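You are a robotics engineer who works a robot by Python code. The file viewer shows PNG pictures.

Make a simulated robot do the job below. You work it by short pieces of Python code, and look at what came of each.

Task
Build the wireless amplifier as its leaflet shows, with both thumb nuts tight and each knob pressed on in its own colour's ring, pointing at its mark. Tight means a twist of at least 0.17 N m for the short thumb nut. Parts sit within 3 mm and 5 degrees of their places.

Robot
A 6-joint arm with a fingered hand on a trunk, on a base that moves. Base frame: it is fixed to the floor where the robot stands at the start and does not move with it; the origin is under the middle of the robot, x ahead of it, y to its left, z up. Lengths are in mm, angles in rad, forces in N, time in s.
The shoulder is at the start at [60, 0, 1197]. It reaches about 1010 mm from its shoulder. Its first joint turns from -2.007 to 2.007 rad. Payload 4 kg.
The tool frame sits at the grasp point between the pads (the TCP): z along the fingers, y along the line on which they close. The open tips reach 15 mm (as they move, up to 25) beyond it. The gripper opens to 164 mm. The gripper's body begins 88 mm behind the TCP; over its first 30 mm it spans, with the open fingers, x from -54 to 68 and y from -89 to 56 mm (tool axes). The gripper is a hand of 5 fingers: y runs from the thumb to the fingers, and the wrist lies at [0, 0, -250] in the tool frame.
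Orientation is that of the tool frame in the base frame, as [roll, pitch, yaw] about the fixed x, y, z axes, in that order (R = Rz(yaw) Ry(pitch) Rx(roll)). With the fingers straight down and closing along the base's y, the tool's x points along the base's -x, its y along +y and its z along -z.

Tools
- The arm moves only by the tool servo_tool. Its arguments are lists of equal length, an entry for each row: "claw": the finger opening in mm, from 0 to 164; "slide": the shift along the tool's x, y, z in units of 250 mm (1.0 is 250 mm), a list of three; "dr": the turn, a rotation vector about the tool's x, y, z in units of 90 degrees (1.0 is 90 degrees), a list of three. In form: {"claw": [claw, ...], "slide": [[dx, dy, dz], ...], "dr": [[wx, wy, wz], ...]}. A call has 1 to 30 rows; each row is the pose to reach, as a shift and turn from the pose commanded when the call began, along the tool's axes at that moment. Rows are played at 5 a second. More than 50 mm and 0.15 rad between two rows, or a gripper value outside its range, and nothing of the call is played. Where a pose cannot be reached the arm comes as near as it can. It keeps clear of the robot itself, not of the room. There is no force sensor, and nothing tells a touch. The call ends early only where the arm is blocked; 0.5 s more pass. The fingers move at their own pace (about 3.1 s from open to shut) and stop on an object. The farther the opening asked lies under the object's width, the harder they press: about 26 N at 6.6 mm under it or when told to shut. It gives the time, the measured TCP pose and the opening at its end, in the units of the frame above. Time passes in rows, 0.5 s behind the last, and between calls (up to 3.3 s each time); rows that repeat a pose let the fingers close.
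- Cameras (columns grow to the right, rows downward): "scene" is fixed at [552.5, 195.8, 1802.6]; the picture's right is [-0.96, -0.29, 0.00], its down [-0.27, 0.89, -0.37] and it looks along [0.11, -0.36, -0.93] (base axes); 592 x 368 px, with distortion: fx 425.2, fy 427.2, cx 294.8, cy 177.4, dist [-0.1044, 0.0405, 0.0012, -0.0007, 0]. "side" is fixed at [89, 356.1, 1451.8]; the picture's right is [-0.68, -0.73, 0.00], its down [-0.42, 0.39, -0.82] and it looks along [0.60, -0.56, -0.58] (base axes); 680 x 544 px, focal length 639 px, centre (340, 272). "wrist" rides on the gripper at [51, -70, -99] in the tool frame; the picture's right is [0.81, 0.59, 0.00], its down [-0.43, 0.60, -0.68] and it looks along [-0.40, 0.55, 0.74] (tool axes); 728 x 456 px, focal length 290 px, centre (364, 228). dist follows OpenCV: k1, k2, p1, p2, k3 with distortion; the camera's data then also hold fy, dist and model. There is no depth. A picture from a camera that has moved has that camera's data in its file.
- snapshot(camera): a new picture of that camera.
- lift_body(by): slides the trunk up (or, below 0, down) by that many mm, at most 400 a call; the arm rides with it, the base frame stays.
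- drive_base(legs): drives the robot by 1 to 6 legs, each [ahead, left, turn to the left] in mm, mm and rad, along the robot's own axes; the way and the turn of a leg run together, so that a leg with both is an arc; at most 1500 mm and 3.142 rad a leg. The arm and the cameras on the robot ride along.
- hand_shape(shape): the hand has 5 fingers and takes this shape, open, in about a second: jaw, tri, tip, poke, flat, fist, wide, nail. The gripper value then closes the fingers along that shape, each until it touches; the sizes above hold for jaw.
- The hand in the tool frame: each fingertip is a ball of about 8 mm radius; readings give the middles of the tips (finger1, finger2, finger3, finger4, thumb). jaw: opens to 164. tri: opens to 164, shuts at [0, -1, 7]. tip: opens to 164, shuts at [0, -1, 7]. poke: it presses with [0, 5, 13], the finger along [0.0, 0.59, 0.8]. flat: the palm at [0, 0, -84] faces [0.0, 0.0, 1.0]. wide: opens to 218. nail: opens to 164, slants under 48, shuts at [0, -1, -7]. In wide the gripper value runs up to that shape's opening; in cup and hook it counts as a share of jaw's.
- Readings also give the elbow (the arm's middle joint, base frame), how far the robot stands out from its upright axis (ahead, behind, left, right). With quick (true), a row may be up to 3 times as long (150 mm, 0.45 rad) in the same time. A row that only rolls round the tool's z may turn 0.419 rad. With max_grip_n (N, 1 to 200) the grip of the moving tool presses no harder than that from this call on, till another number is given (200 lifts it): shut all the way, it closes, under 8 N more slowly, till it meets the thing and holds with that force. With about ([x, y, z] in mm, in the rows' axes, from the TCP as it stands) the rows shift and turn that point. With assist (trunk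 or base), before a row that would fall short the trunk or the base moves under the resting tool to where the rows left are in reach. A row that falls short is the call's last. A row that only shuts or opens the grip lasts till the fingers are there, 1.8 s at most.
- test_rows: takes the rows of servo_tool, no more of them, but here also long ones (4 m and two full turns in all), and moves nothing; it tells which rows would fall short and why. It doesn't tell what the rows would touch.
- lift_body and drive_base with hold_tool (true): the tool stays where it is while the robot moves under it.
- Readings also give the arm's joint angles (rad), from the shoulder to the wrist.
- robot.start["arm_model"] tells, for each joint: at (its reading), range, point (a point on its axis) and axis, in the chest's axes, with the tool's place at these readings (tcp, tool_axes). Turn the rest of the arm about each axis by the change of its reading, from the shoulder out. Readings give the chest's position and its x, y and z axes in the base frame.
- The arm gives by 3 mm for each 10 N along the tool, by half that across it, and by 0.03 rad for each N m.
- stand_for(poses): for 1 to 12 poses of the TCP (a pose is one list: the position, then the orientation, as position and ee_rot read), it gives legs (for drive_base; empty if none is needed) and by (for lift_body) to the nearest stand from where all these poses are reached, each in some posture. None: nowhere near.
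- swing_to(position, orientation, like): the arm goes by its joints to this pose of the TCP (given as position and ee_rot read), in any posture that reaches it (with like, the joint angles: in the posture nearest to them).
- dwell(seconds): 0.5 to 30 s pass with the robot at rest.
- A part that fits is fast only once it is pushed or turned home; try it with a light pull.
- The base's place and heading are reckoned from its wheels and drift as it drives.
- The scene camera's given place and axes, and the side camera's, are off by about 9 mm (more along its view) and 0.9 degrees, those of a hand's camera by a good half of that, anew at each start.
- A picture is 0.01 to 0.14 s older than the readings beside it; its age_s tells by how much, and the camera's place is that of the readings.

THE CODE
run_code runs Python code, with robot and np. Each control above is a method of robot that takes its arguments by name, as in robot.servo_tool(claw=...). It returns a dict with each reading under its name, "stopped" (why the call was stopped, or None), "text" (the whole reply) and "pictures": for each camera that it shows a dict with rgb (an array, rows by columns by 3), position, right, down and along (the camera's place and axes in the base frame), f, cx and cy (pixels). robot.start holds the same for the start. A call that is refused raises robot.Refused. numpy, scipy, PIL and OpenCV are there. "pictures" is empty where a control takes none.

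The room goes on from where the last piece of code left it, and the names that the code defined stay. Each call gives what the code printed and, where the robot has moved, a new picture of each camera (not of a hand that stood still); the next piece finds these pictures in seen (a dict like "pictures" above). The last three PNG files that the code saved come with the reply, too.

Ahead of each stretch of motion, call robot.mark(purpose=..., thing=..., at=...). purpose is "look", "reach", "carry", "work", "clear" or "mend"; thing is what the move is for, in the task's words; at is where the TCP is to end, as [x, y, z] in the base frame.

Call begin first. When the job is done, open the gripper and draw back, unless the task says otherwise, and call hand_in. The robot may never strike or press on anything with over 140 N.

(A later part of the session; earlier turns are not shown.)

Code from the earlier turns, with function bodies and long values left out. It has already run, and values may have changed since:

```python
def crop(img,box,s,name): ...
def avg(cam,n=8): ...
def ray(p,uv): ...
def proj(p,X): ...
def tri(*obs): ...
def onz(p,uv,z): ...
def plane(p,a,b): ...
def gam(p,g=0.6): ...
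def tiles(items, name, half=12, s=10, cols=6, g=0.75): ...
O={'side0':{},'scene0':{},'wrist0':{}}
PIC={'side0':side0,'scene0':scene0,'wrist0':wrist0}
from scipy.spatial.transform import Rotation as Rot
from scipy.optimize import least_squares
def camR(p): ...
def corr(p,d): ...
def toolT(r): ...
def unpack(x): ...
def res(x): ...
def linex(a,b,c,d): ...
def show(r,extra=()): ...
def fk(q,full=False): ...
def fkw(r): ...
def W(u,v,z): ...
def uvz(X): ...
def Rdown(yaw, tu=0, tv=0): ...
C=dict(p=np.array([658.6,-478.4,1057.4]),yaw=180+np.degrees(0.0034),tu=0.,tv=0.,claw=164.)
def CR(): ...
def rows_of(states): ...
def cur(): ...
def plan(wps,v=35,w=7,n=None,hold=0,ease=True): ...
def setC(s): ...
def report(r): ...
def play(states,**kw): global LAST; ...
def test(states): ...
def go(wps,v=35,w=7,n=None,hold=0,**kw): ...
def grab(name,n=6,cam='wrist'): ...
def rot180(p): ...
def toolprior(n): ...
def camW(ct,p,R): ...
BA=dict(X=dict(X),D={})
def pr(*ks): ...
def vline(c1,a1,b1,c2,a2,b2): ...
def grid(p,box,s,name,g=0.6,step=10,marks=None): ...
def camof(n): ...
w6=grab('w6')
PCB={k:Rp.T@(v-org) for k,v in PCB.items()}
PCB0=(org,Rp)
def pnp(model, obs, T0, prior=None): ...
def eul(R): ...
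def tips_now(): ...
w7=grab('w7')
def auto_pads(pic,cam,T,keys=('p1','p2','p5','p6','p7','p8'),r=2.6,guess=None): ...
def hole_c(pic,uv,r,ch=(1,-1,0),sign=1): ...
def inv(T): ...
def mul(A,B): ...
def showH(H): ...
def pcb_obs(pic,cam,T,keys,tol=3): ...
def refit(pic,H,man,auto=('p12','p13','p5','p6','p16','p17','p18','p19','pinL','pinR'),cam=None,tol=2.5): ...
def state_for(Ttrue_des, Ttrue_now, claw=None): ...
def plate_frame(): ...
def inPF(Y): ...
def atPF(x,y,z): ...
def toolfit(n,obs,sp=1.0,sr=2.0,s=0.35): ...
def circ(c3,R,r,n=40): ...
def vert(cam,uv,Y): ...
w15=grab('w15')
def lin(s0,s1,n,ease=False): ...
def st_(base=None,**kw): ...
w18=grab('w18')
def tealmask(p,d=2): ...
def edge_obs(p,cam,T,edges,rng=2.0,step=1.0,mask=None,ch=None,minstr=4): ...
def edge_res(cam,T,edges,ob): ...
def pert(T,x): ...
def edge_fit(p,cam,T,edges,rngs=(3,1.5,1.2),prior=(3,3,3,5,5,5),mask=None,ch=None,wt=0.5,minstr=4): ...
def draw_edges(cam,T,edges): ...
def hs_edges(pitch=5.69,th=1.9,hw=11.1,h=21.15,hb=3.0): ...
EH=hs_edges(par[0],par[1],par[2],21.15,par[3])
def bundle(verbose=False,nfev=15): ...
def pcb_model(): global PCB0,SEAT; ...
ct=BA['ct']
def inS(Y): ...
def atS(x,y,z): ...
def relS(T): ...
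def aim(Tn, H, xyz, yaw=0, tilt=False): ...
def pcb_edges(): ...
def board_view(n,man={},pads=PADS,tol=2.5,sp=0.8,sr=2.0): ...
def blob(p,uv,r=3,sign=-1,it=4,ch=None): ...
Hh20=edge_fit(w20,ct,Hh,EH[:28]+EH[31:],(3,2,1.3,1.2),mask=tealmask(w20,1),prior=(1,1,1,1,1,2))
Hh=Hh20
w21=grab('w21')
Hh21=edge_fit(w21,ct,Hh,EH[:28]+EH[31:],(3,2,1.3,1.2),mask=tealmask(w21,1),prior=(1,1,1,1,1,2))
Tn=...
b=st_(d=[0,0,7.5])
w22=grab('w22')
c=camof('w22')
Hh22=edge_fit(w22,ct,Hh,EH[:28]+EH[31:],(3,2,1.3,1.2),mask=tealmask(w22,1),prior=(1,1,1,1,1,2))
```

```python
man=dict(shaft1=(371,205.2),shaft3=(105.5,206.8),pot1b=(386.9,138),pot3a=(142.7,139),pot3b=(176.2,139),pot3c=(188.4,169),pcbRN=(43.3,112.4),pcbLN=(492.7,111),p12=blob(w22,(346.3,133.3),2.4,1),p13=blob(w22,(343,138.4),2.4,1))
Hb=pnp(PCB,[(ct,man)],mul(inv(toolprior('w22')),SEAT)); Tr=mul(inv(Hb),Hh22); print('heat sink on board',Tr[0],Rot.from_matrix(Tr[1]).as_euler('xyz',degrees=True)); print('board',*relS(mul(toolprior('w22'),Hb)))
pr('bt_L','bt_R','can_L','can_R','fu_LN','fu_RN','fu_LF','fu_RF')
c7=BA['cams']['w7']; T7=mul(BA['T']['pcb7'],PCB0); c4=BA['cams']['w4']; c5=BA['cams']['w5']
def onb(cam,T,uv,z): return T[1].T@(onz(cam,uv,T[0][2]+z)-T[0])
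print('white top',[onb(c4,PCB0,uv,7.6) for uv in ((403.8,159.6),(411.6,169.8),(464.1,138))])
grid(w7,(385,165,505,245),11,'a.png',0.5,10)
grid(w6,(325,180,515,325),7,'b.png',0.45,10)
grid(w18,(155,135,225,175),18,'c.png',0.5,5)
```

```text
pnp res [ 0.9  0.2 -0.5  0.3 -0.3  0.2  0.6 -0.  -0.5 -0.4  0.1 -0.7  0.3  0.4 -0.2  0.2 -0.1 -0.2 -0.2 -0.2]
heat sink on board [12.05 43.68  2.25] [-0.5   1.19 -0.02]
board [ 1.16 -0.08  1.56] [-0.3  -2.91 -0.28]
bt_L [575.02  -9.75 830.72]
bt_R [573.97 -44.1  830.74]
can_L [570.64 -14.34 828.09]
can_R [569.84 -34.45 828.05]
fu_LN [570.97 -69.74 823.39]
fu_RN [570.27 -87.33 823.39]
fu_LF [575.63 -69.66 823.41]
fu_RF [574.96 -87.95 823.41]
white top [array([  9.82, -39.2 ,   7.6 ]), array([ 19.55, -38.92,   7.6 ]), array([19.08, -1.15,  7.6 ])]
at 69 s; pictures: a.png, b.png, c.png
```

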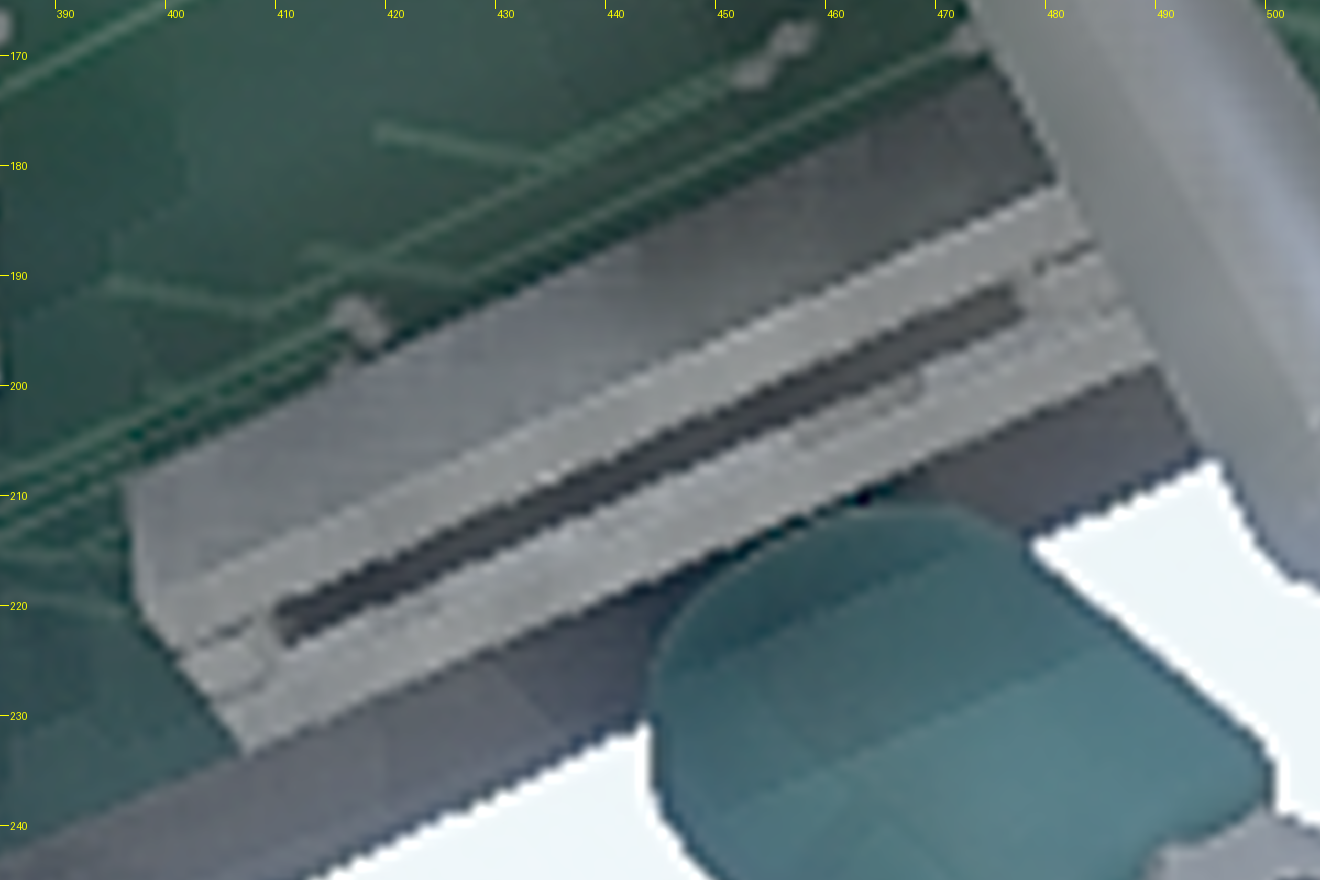

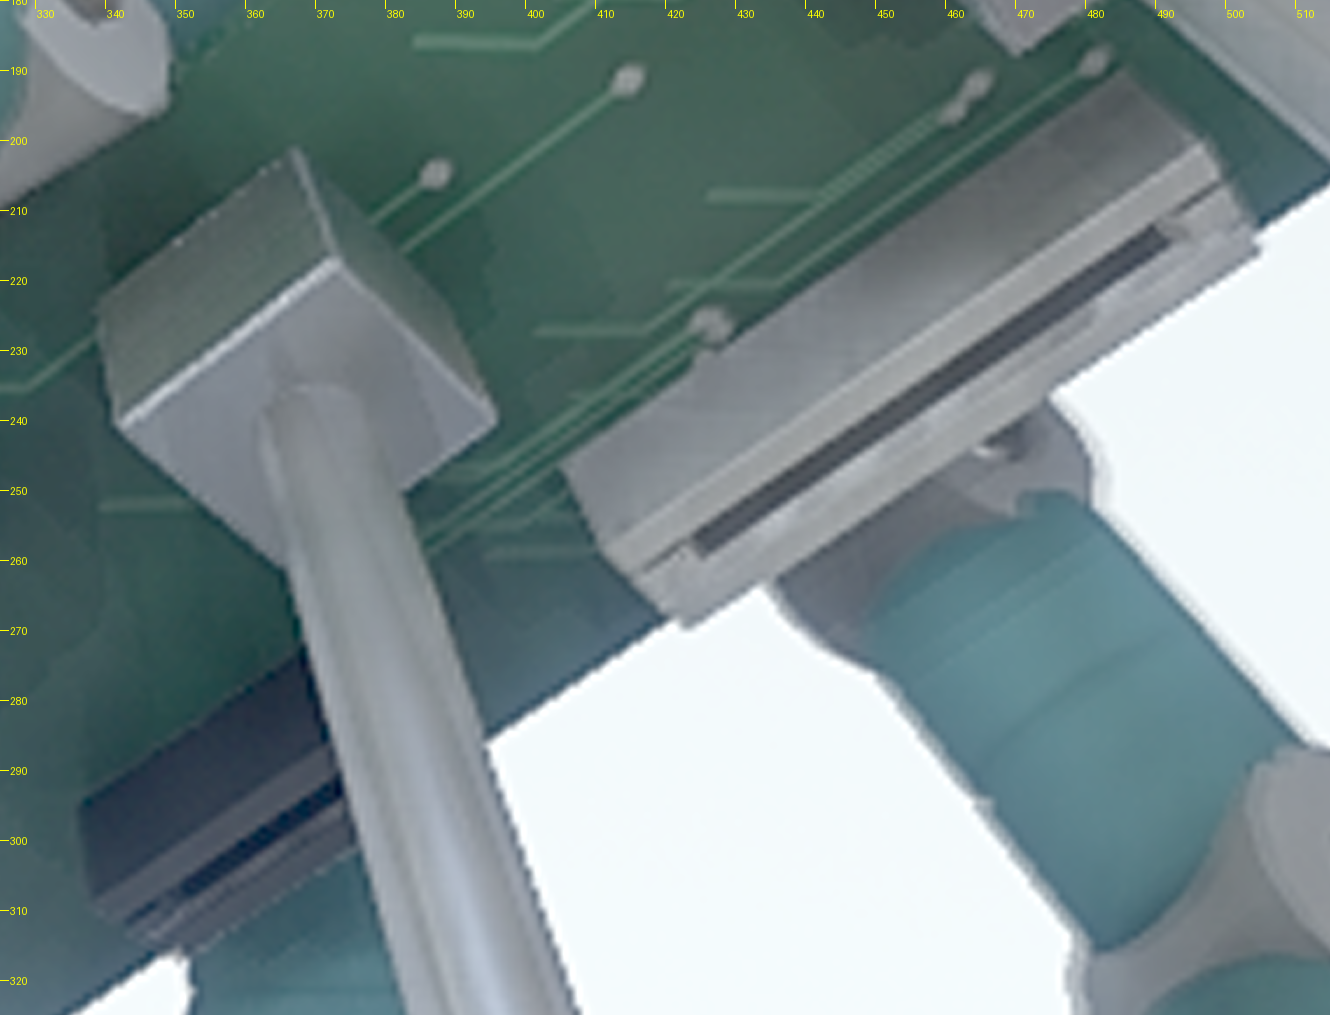

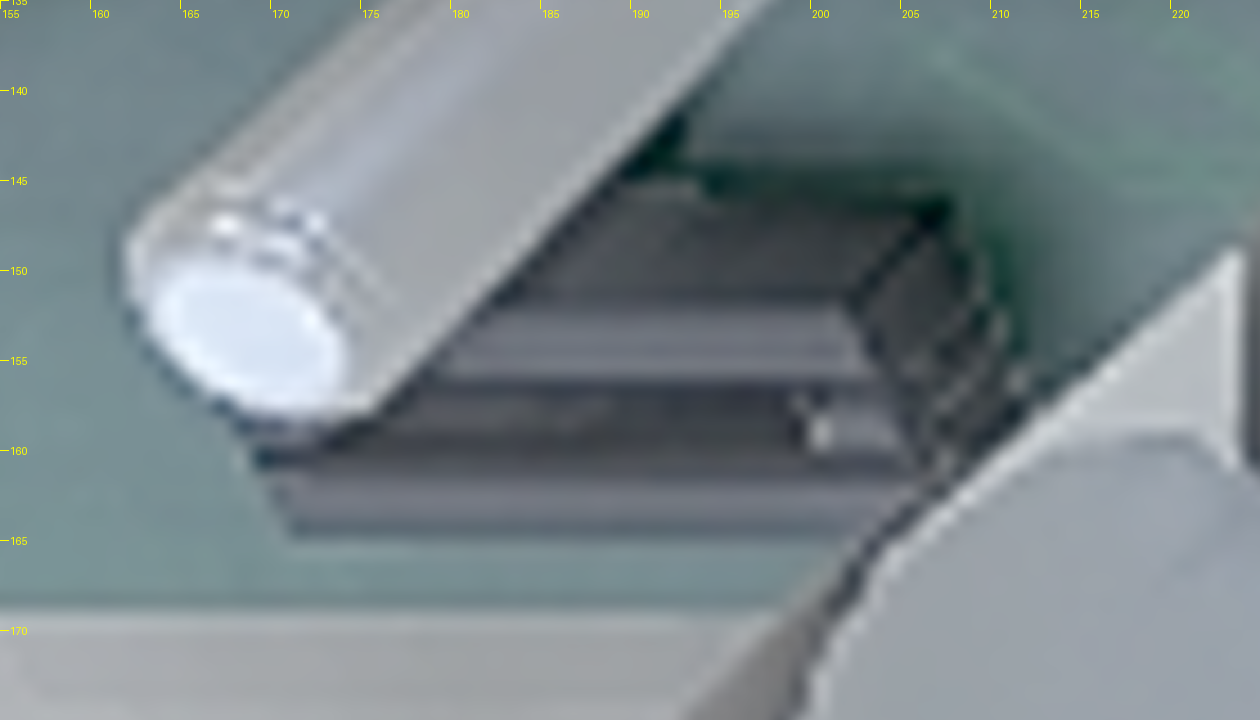

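```python
robot.mark(purpose='clear',thing='heat sink',at=(C['p']+[0,0,50]).tolist())
a=st_(d=[0,0,-2.6]); b=st_(a,claw=43)
play([a,a,b,b])
robot.mark(purpose='reach',thing='radio module',at=W(573,-28,885).tolist())
p0=uvz(C['p'])
st=plan([dict(d=[0,0,22]),dict(p=W(p0[0],p0[1]+4,884),yaw=134),dict(p=W(592,-140,895),yaw=116,claw=90),dict(p=W(573,-28,885),yaw=96,claw=140)],v=24)
play(st)
r=robot.hand_shape(shape='tri'); LAST=r; C['claw']=164; report(r)
w23=grab('w23')
grid(w23,(200,40,560,300),3.6,'a.png',0.8,20)
```

```text
t71.2 stop=None cmd uvz [ 608.94 -238.59  836.41] yaw 134.3 read-cmd [-0.63  0.72  0.29] [-3.2  0.5 -1.8] fk-cmd [-0.98  1.1   0.25] [-3.5  0.6 -2.8] w 40.3
   q [-0.14, 0.674, 0.0, 2.4, -0.033, 0.068, -0.595] chest [262.6, -195.0, 1236.0] tips [[23.1, -7.9, 4.9], [15.2, 21.1, 5.1], [-13.8, 19.5, 4.4], [-25.3, -7.4, 4.6], [-0.1, -23.9, 5.5]]
t74.4 stop=None cmd uvz [573. -28. 885.] yaw 96.0 read-cmd [-1.67  1.23 -0.4 ] [-0.4  3.6 -0.5] fk-cmd [-1.61  1.14 -0.19] [-1.   3.1 -1.1] w 99.6
   q [-0.775, 0.543, 0.0, 2.354, 0.012, 0.246, 0.663] chest [261.0, -193.5, 1235.9] tips [[55.1, -17.6, 7.1], [33.1, 45.7, 6.5], [-33.8, 46.7, 6.1], [-55.1, -18.0, 6.9], [0.0, -57.7, 7.4]]
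t75.3 stop=None cmd uvz [573. -28. 885.] yaw 96.0 read-cmd [-1.65  1.32 -0.4 ] [-0.4  3.6 -0.5] fk-cmd [-1.6   1.21 -0.19] [-1.   3.1  0.9] w 163.1
   q [-0.775, 0.543, 0.0, 2.354, 0.012, 0.246, 0.661] chest [261.0, -193.4, 1235.9] tips [[110.2, -35.7, -9.4], [53.7, 73.4, 6.6], [-52.8, 71.8, 7.1], [-110.7, -35.8, -8.8], [0.2, -89.6, 7.6]]
at 75 s; pictures: scene, wrist, side, a.png
```

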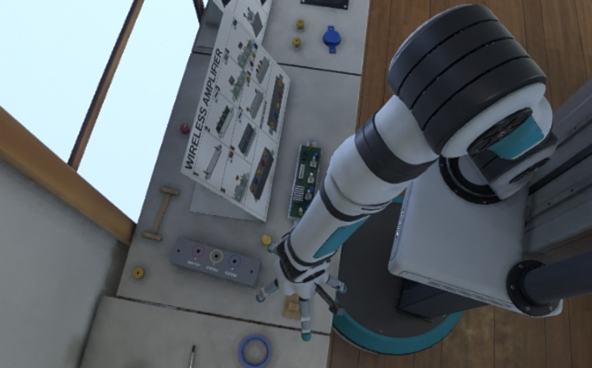

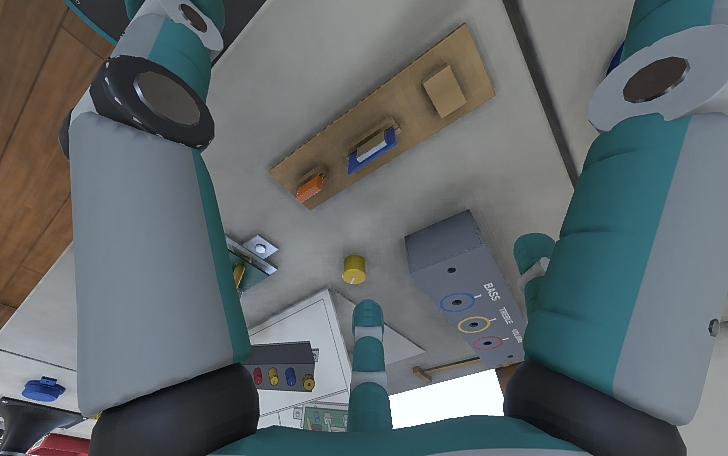

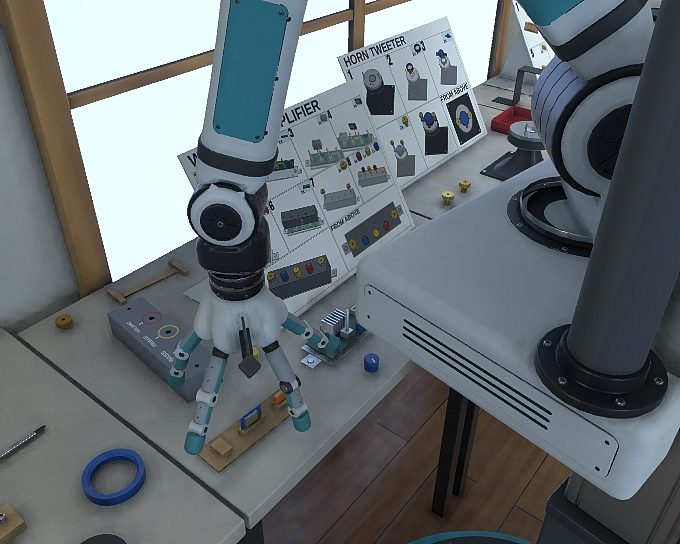

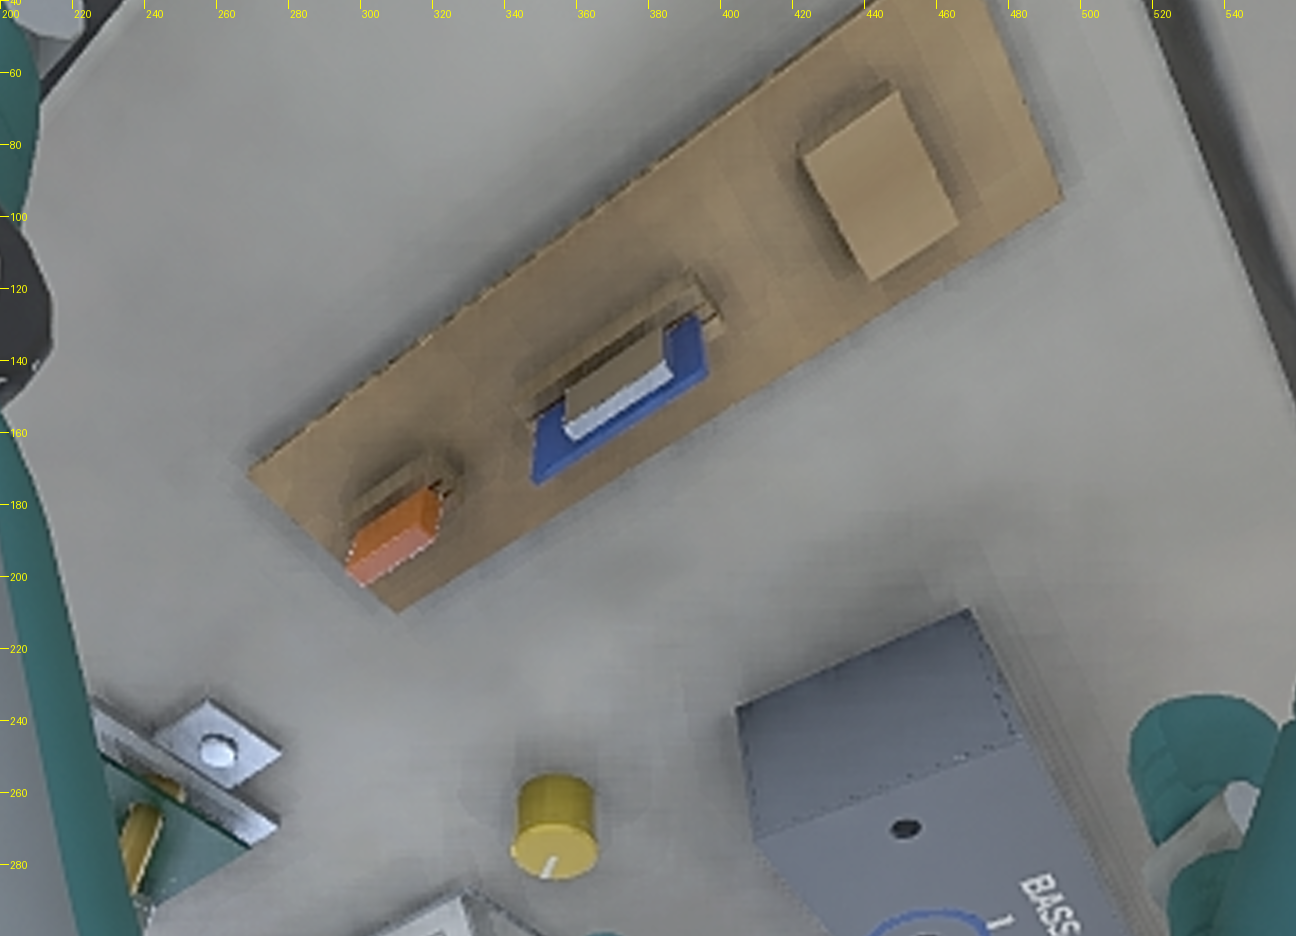

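```python
grid(w23,(335,108,410,183),15,'a.png',0.8,5)
grid(w23,(285,160,335,210),18,'b.png',0.8,5)
O['w16'].pop('can_L',None)
O['w23']=dict(cov_h2=blob(w23,(451.6,270),5),cov_b=blob(w23,(457.3,302),5.5),cov_y=blob(w23,(475,325),5),cov_r=blob(w23,(489.5,343),4.5),hol1=(268.7,171.5),hol3=(495.6,95.3),tabNRa=(257.8,234.6),tabNLa=(278.3,249),plNL=(277.7,269.7),covBa=(409.7,272.7),covBb=(483.7,245.5),footL=(426,352.7))
c=camof('w23')
tiles([(k,w23,v) for k,v in O['w23'].items()]+[(k+'?',w23,proj(c,BA['X'][k])) for k in ('hol2','footL','plNL','tabNRa','tabNLa','hol1')],'c.png',half=8,s=11,cols=6,g=0.8)
```

```text
at 75 s; pictures: a.png, b.png, c.png
```

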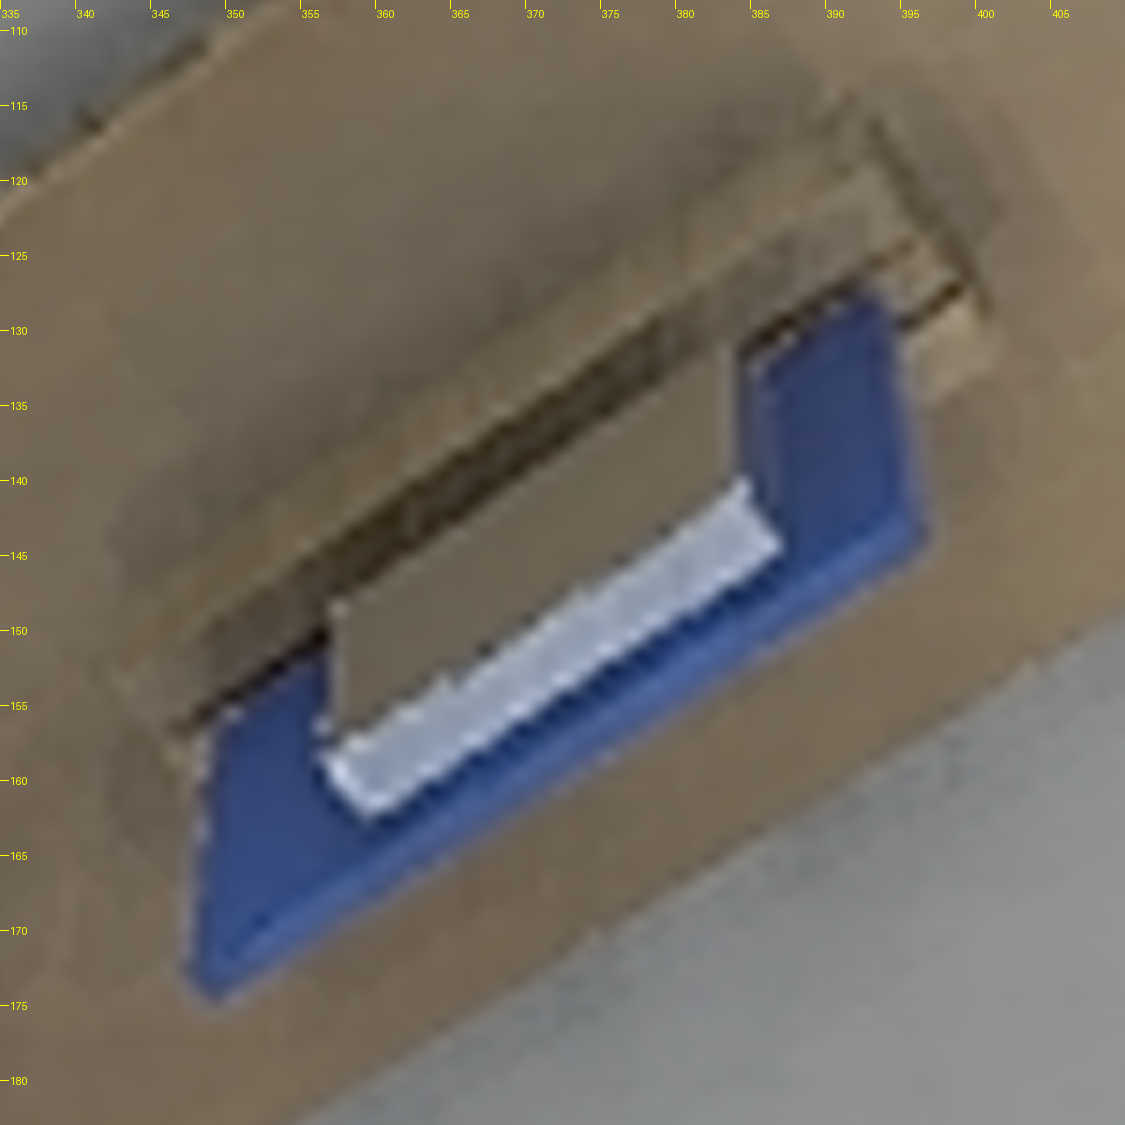

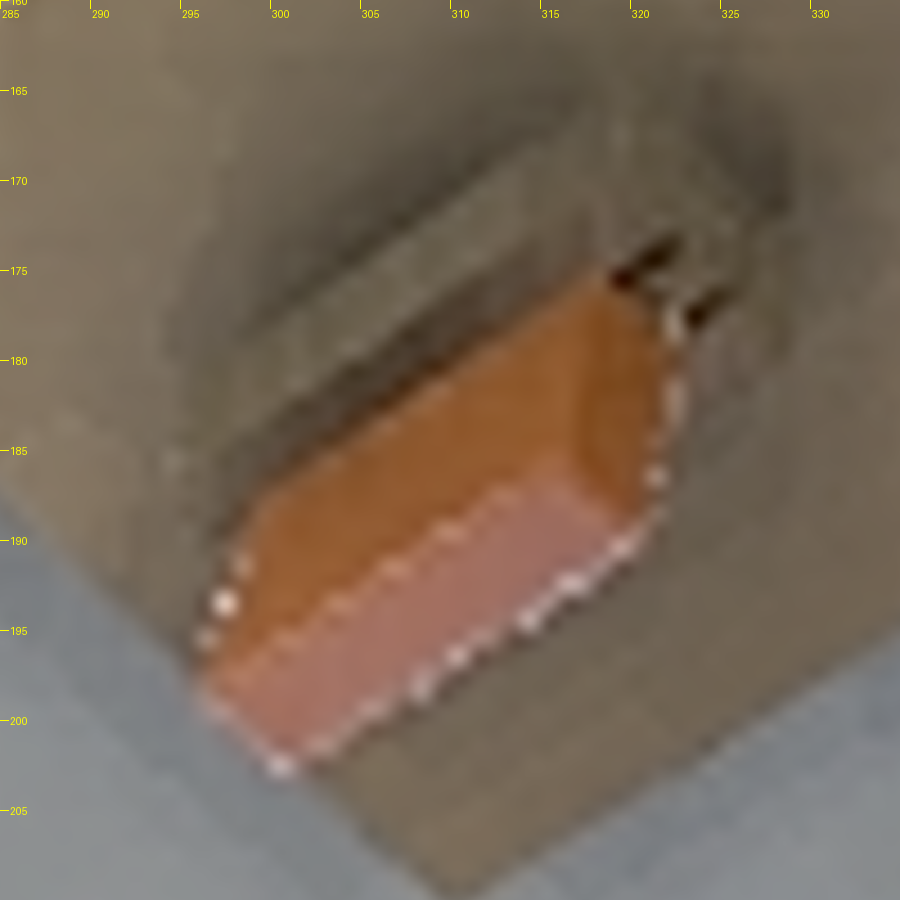

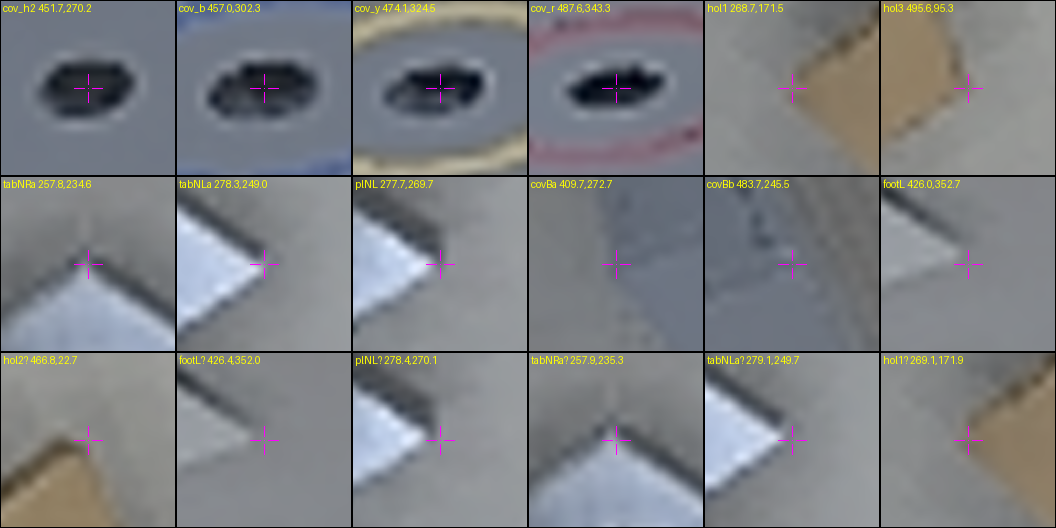

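```python
O['w23'].update(hol1=(268.4,171.5),hol3=(495.4,95.5),hol2=(466.3,22.8),covBa=(409.5,272.6),covBb=(484,245.7),footL=(426,352.5),plNL=(277.6,269.9),tabNLa=(278.4,249.2),
 bt_L=(396.7,143.3),bt_R=(347.8,173.9),can_L=(384.6,139.8),can_R=(356.3,158.2),fu_LN=(316.2,185.2),fu_RN=(295.8,198),fu_LF=(321,189.6),fu_RF=(300.5,203.2))
bundle(); pcb_model(); ct=BA['ct']; X=BA['X']
pr('bt_L','bt_R','can_L','can_R','fu_LN','fu_RN','fu_LF','fu_RF','hol1','hol2','hol3')
def bt_edges(hw=17.1,t=0.8,h=21.5,cw=10.2,cx=4.2,ct_=3.8,cb=16.5):
    # origin: middle of the top edge; x away from the robot, z up
    return [((t,-hw+1,0),(t,hw-1,0),0),((-t,-hw,-h+2),(-t,-hw,-1),0),((t,hw,-h+4),(t,hw,-1),0),
            ((-cx,-cw+1,-ct_),(-cx,cw-1,-ct_),0),((-t,-cw+1,-ct_),(-t,cw-1,-ct_),0),((-cx+.5,-cw,-ct_),(-t-.5,-cw,-ct_),0),((-cx+.5,cw,-ct_),(-t-.5,cw,-ct_),0),
            ((-cx,-cw+1,-cb),(-cx,cw-1,-cb),0)]
def fu_edges(hw=9.2,t=2.4,h=12.8):
    return [((t,-hw+1,0),(t,hw-1,0),0),((-t,-hw+1,-h),(-t,hw-1,-h),0),((-t,-hw,-h+1),(-t,-hw,-1),0),((t,hw,-h+1),(t,hw,-1),0),((-t+.7,-hw,0),(t-.7,-hw,0),0),((-t+.7,hw,-h),(t-.7,hw,-h),0)]
Rh=Rot.from_euler('z',8-2.0,degrees=True).as_matrix()
BT0=((X['bt_L']+X['bt_R'])/2,Rh); FU0=(np.mean([X[k] for k in ('fu_LN','fu_RN','fu_LF','fu_RF')],0),Rh)
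c23=BA['cams']['w23']
grid(w23,(285,108,410,210),10,'a.png',0.8,5,draw_edges(c23,BT0,bt_edges())+draw_edges(c23,FU0,fu_edges()))
grid(w15,(205,115,340,165),10,'b.png',0.8,5,draw_edges(BA['cams']['w15'],BT0,bt_edges())+draw_edges(BA['cams']['w15'],FU0,fu_edges()))
print(uvz(BT0[0]),uvz(FU0[0]))
for uv in ((392,119.5),(400.8,132),(342.5,153)): print('block top',uvz(onz(c23,uv,809.3)))
print('module meets block',uvz(vert(c23,(393.5,127.2),X['bt_L'])),uvz(vert(c23,(349,156.5),X['bt_R'])))
```

```text
cost 138.6 n 922 378 outliers [('scene0', 'hol1', [-0.6, 1.2]), ('wrist0', 'tabBL', [4.0, -1.3]), ('wrist1', 'plNL', [-2.2, 0.4])]
he [-2.8   1.37  3.24  0.99 -1.29 -2.13] +- [0.52 0.65 0.89 1.05 1.24 1.3 ] cam in tool [ 46.85 -68.66 -97.54]
w18 true-cmd [-1.37  1.24 -0.08] [-2.3  2.3  0.7]
w23 true-cmd [-0.95  1.08 -0.03] [-1.   4.6  1. ]
bt_L [574.91  -9.78 830.67]
bt_R [573.58 -44.12 830.7 ]
can_L [570.81 -14.6  826.93]
can_R [570.05 -34.81 826.93]
fu_LN [570.63 -69.47 823.44]
fu_RN [569.9  -87.39 823.44]
fu_LF [575.2  -69.42 823.46]
fu_RF [574.64 -88.03 823.48]
hol1 [ 549.92 -100.71  801.6 ]
hol2 [554.91  48.93 801.42]
hol3 [598.95  47.55 801.46]
[574.25 -26.95 830.69] [572.59 -78.57 823.46]
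block top [570.27  -7.97 809.3 ]
block top [580.12  -8.07 809.3 ]
block top [568.77 -46.04 809.3 ]
module meets block [574.83  -9.95 809.2 ] [573.36 -44.34 809.2 ]
at 75 s; pictures: a.png, b.png
```

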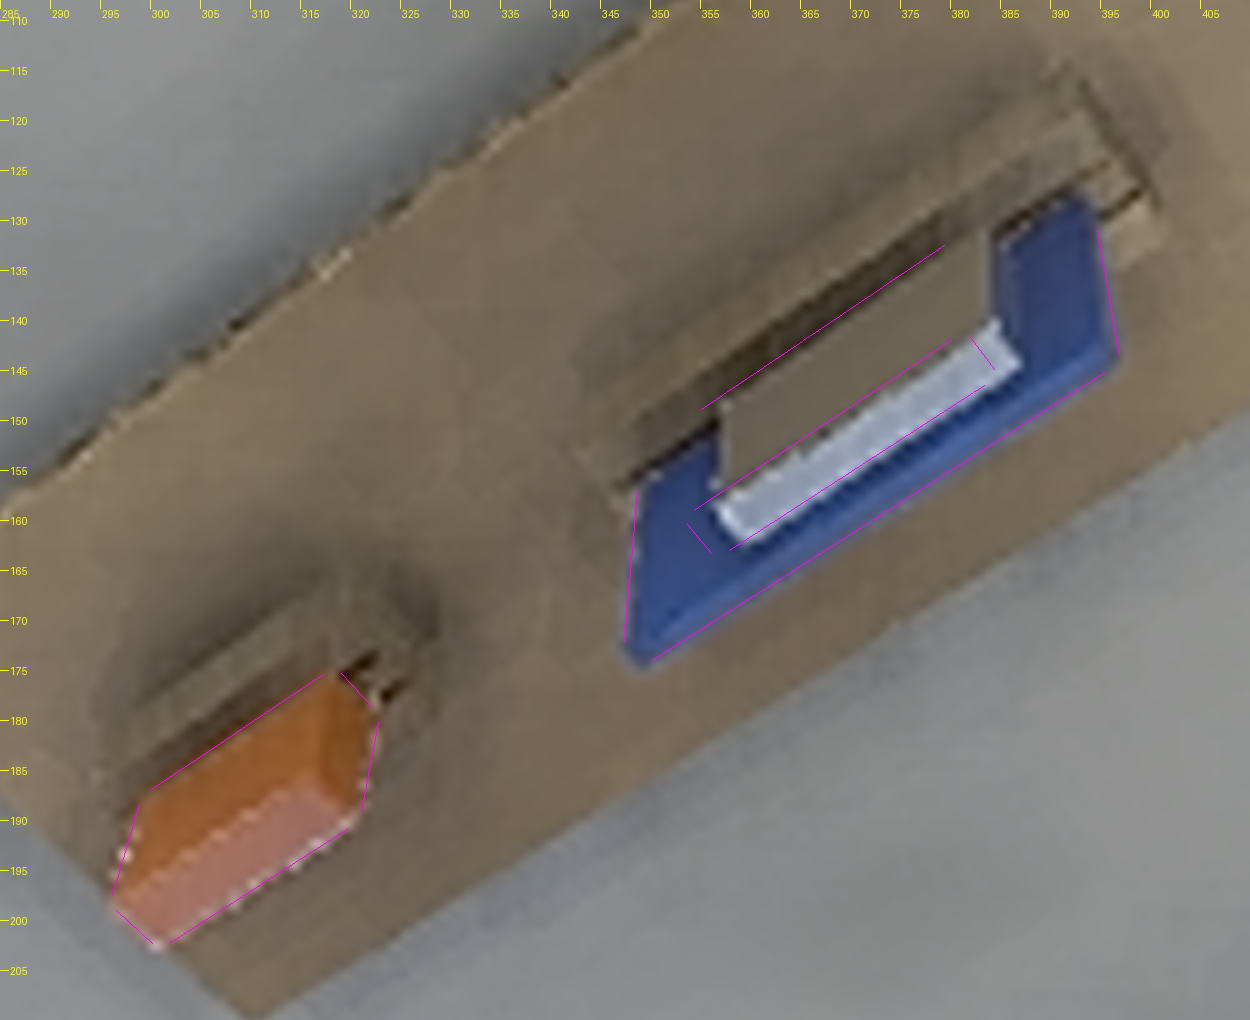

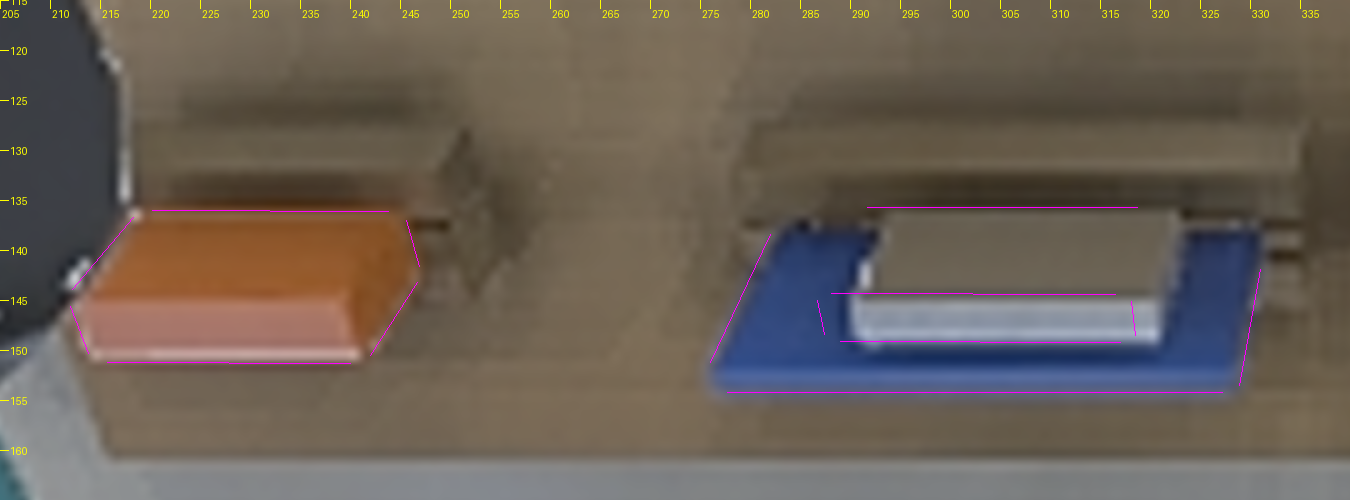

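```python
def bt_edges(hw=17.1,t=0.8,cw=10.2,cx=4.1,ct_=3.8,cb=16.3,cy=2.1,h=21.5):
    return [((t,-hw+1,0),(t,hw-1,0),0),((-t,-hw,-h+2),(-t,-hw,-1),0),((t,hw,-h+4),(t,hw,-1),0),
            ((-cx,cy-cw+1,-ct_),(-cx,cy+cw-1,-ct_),0),((-t,cy-cw+1,-ct_),(-t,cy+cw-1,-ct_),0),((-cx+.5,cy-cw,-ct_),(-t-.5,cy-cw,-ct_),0),((-cx+.5,cy+cw,-ct_),(-t-.5,cy+cw,-ct_),0),
            ((-cx,cy-cw+1,-cb),(-cx,cy+cw-1,-cb),0),((-t,-hw+1,0),(-t,hw-1,0),0)]
def model_fit(fn,par,T0,views,ch,prior,pp,rng=1.3):
    x=np.zeros(6); par=np.array(par,float); p0=par.copy()
    for it in range(3):
        obs=[(BA['cams'][n],edge_obs(PIC[n],BA['cams'][n],pert(T0,x),fn(*par),rng,ch=ch,mask=tealmask(PIC[n],1),minstr=3)) for n in views]
        def f(z): E=fn(*z[6:]); return np.r_[np.concatenate([edge_res(c,pert(T0,z[:6]),E,o) for c,o in obs])/0.5,z[:6]/prior,(z[6:]-p0)/pp]
        so=least_squares(f,np.r_[x,par],loss='soft_l1'); x,par=so.x[:6],so.x[6:]
    print('n',len(so.fun),'rms',np.sqrt(np.mean(so.fun**2))*.5,x,par); return pert(T0,x),par
CHB=(-0.9,0,1.3)
BT0,parB=model_fit(bt_edges,[17.1,0.8,10.2,4.1,3.8,16.3,2.1],BT0,['w15','w23'],CHB,np.array([.5,.5,.3,1,1,1]),np.array([.5,.1,.5,.4,.4,.6,.5]))
EB=bt_edges(*parB); print(uvz(BT0[0]),eul(BT0[1]))
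CHF=(1.2,-0.7,-0.3)
FU0,parF=model_fit(fu_edges,[9.1,2.4,12.8],FU0,['w15','w23'],CHF,np.array([.5,.5,.3,1,1,1]),np.array([.5,.3,.5]))
EF=fu_edges(*parF); print(uvz(FU0[0]),eul(FU0[1]))
tgt=BT0[0]+BT0[1]@np.array([-0.7,0.5,0.4])-W(-0.95,1.2,0.1)
robot.mark(purpose='reach',thing='radio module',at=tgt.tolist())
a=st_(p=tgt+[0,0,20],yaw=96,claw=20); b=st_(a,p=tgt)
rows=lin(cur(),a,14)+lin(a,b,6)
for s in rows: s[6]=20
play(rows)
w24=grab('w24')
c=camof('w24')
grid(w24,(290,140,470,280),7,'a.png',0.8,10,draw_edges(c,BT0,EB))
```

```text
n 295 rms 0.17032678979154525 [ 0.32 -0.2  -0.3   0.7  -0.92  0.37] [17.12  0.8  10.07  3.85  3.7  17.55  1.78]
[574.54 -27.19 830.39] [ 0.7  -0.92 -1.63]
n 148 rms 0.24803463770131115 [ 0.05 -0.06 -0.09 -0.25 -0.04 -0.15] [ 9.15  2.29 12.96]
[572.63 -78.64 823.37] [-0.25 -0.04 -2.15]
t79.8 stop=None cmd uvz [574.79 -27.88 830.69] yaw 96.0 read-cmd [0.2  0.59 0.01] [-2.6  5.4 -0.5] fk-cmd [-1.07  0.99 -0.05] [-1.1  3.3  0.7] w 19.0
   q [-0.771, 0.716, 0.0, 2.293, 0.023, 0.134, 0.646] chest [261.2, -193.2, 1235.9] tips [[109.7, -34.9, -7.4], [11.6, 13.6, 6.9], [-10.6, 13.6, 5.3], [-111.6, -37.3, -10.4], [0.3, -18.0, 6.9]]
at 80 s; pictures: scene, wrist, side, a.png
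```

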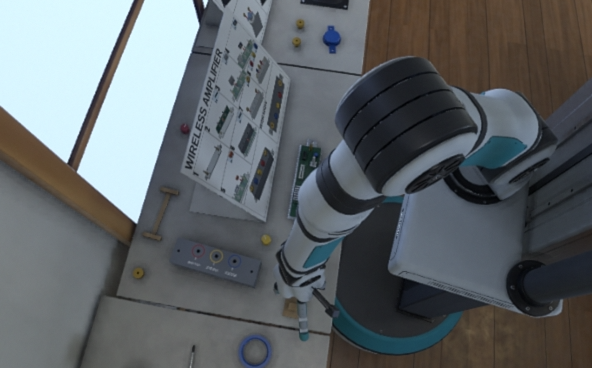

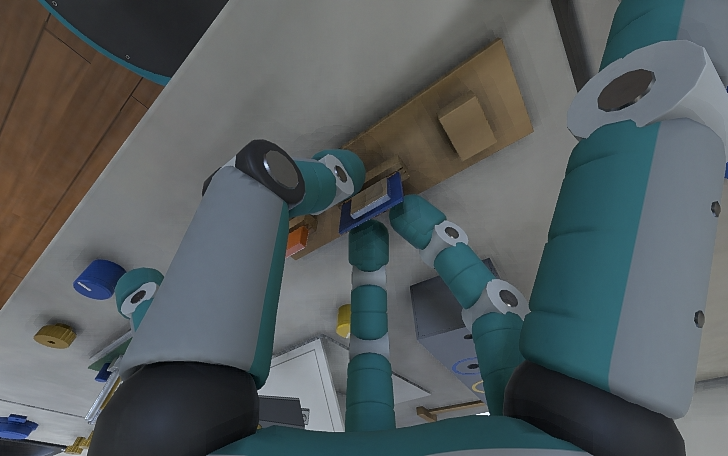

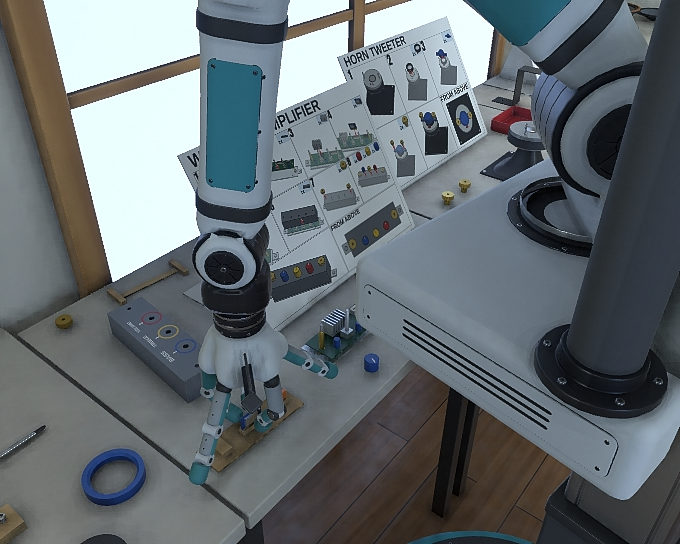

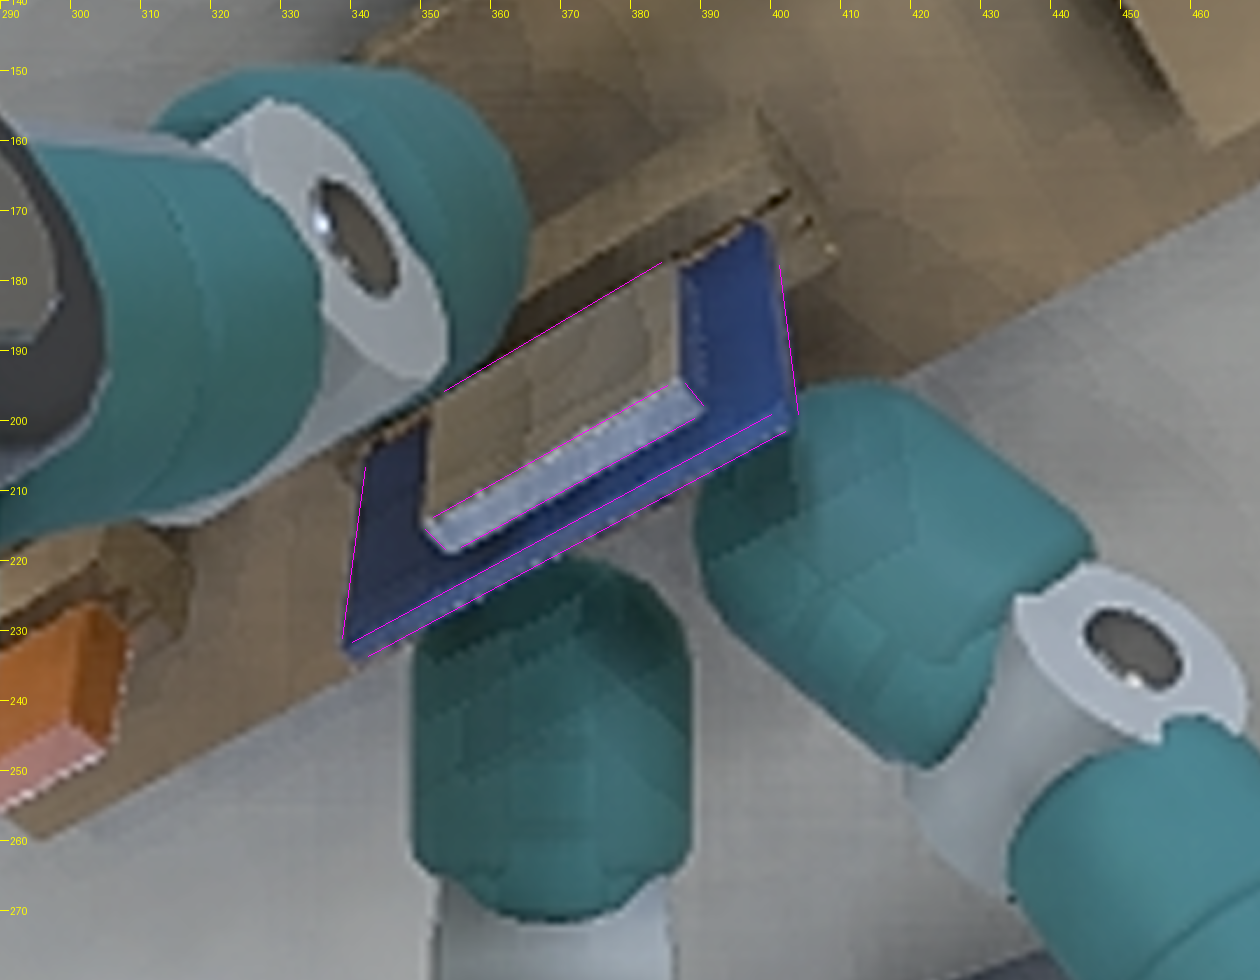

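```python
HB0=mul(inv(toolprior('w24')),BT0); HB24=edge_fit(w24,ct,HB0,EB,(1.5,1.2),prior=(1,1,.5,1,1,1),ch=CHB,mask=tealmask(w24,1),minstr=3)
def showT(H,ref=np.array([[0,1,0],[1,0,0],[0,0,-1.]])): print('in tool',H[0],Rot.from_matrix(ref.T@H[1]).as_euler('xyz',degrees=True))
showT(HB24)
s=st_(claw=0); play([s,s],max_grip_n=10)
w25=grab('w25')
robot.mark(purpose='carry',thing='radio module',at=(C['p']+[0,0,25]).tolist())
grid(w25,(290,140,470,280),7,'a.png',0.8,10,draw_edges(ct,HB24,EB))
```

```text
edges 263 rms 0.35 dx [-0.11 -0.28 -0.2  -0.67 -1.42 -0.27] +- [0.12 0.21 0.31 0.42 0.27 0.27]
in tool [-0.2  -0.23 -0.36] [ 0.12 -2.61  0.05]
t81.4 stop=None cmd uvz [574.79 -27.88 830.69] yaw 96.0 read-cmd [-0.43  1.08 -0.99] [-0.6  5.6 -0.5] fk-cmd [-1.08  1.86  0.04] [-0.4  2.6  0.7] w 0.4
   q [-0.773, 0.716, 0.0, 2.292, 0.023, 0.134, 0.648] chest [261.1, -193.3, 1235.9] tips [[101.9, -33.6, -1.5], [5.9, 8.3, 7.4], [-6.7, 8.0, 6.1], [-102.6, -33.1, -2.6], [-0.1, -8.2, 7.0]]
at 81 s; pictures: scene, wrist, side, a.png
```

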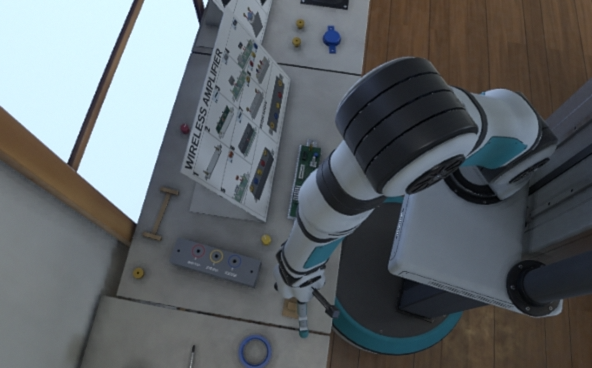

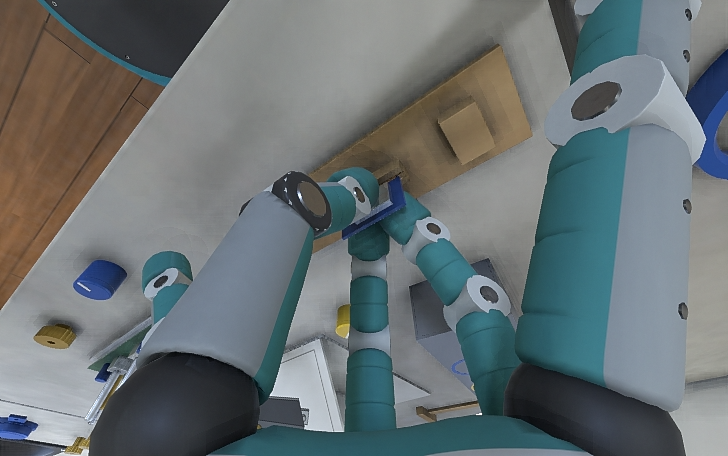

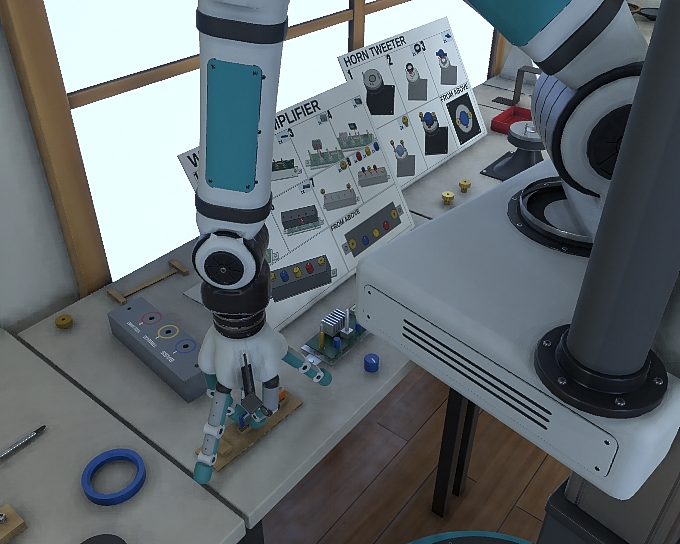

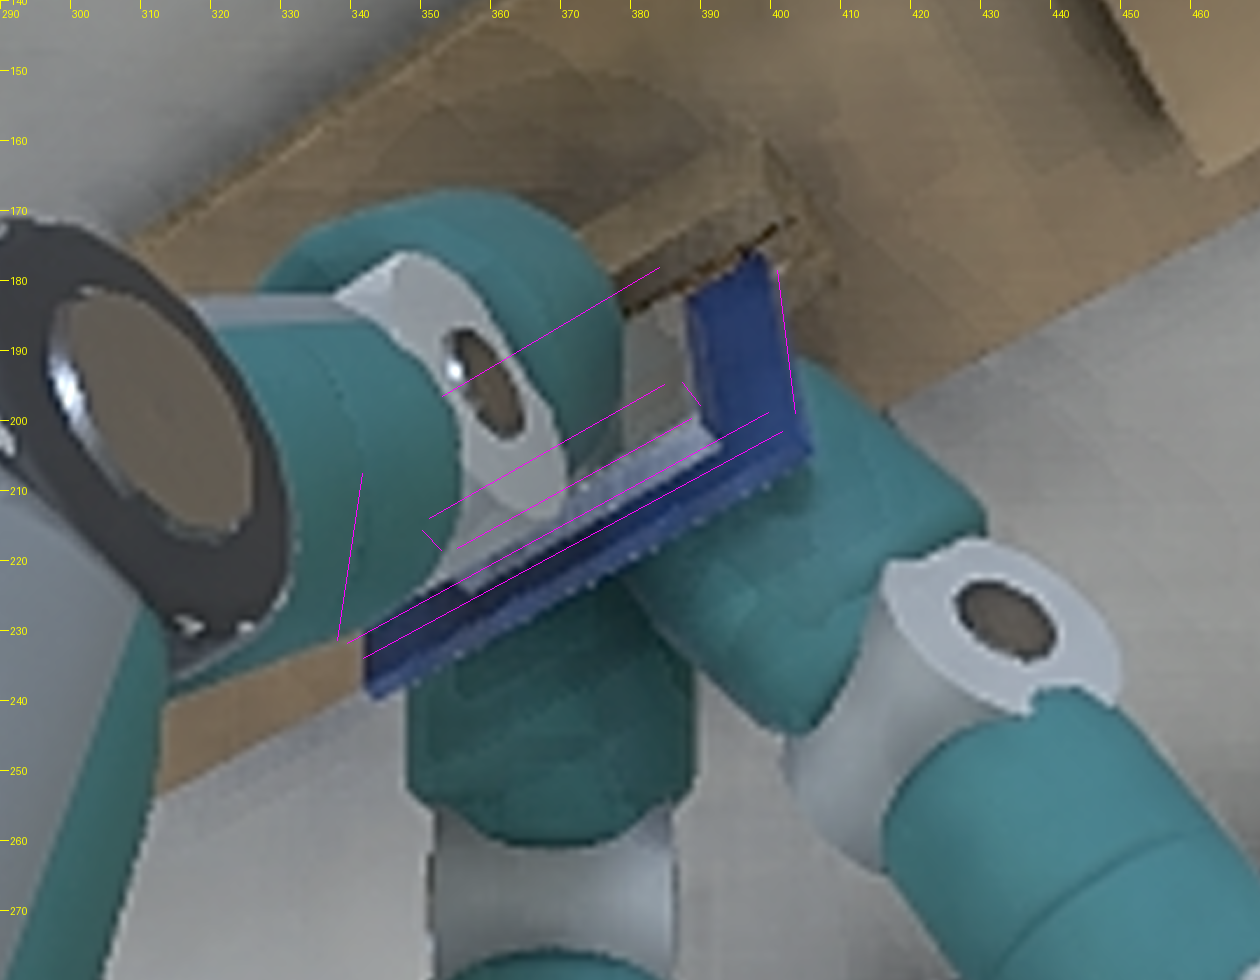

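```python
tgt=atS(14.4-1.8,-20.1,45)-W(-1.0,1.4,0.0)
robot.mark(purpose='carry',thing='radio module',at=tgt.tolist())
p0=uvz(C['p']); t=uvz(tgt)
st=plan([dict(d=[0,0,9]),dict(d=[0,0,13]),dict(p=W(p0[0]+5,p0[1]-30,886)),dict(p=W(600,-170,900)),dict(p=W(t[0],t[1]+8,893),yaw=98.7),dict(p=W(t[0],t[1],875)),dict(p=tgt)],v=17)
print(len(st)); play(st)
w26=grab('w26')
c=camof('w26')
grid(w26,(290,120,470,280),7,'a.png',0.7,10,draw_edges(ct,HB24,EB)+[proj(c,atS(*PCB[k])) for k in ('wsRN','wsRF','shaft2','shaft3')])
```

```text
23
t86.4 stop=None cmd uvz [ 611.87 -302.49  855.52] yaw 98.7 read-cmd [-0.1   0.81  0.08] [-2.2  1.3 -2.6] fk-cmd [-1.   -0.71 -0.98] [-1.8  1.1 -1.7] w 0.3
   q [0.059, 0.618, 0.0, 2.395, -0.007, 0.129, -0.199] chest [262.2, -196.7, 1235.4] tips [[99.1, -32.5, -0.3], [5.9, 8.3, 7.4], [-6.8, 8.1, 6.8], [-99.6, -32.0, -0.1], [-0.1, -8.2, 7.0]]
at 86 s; pictures: scene, wrist, side, a.png
```

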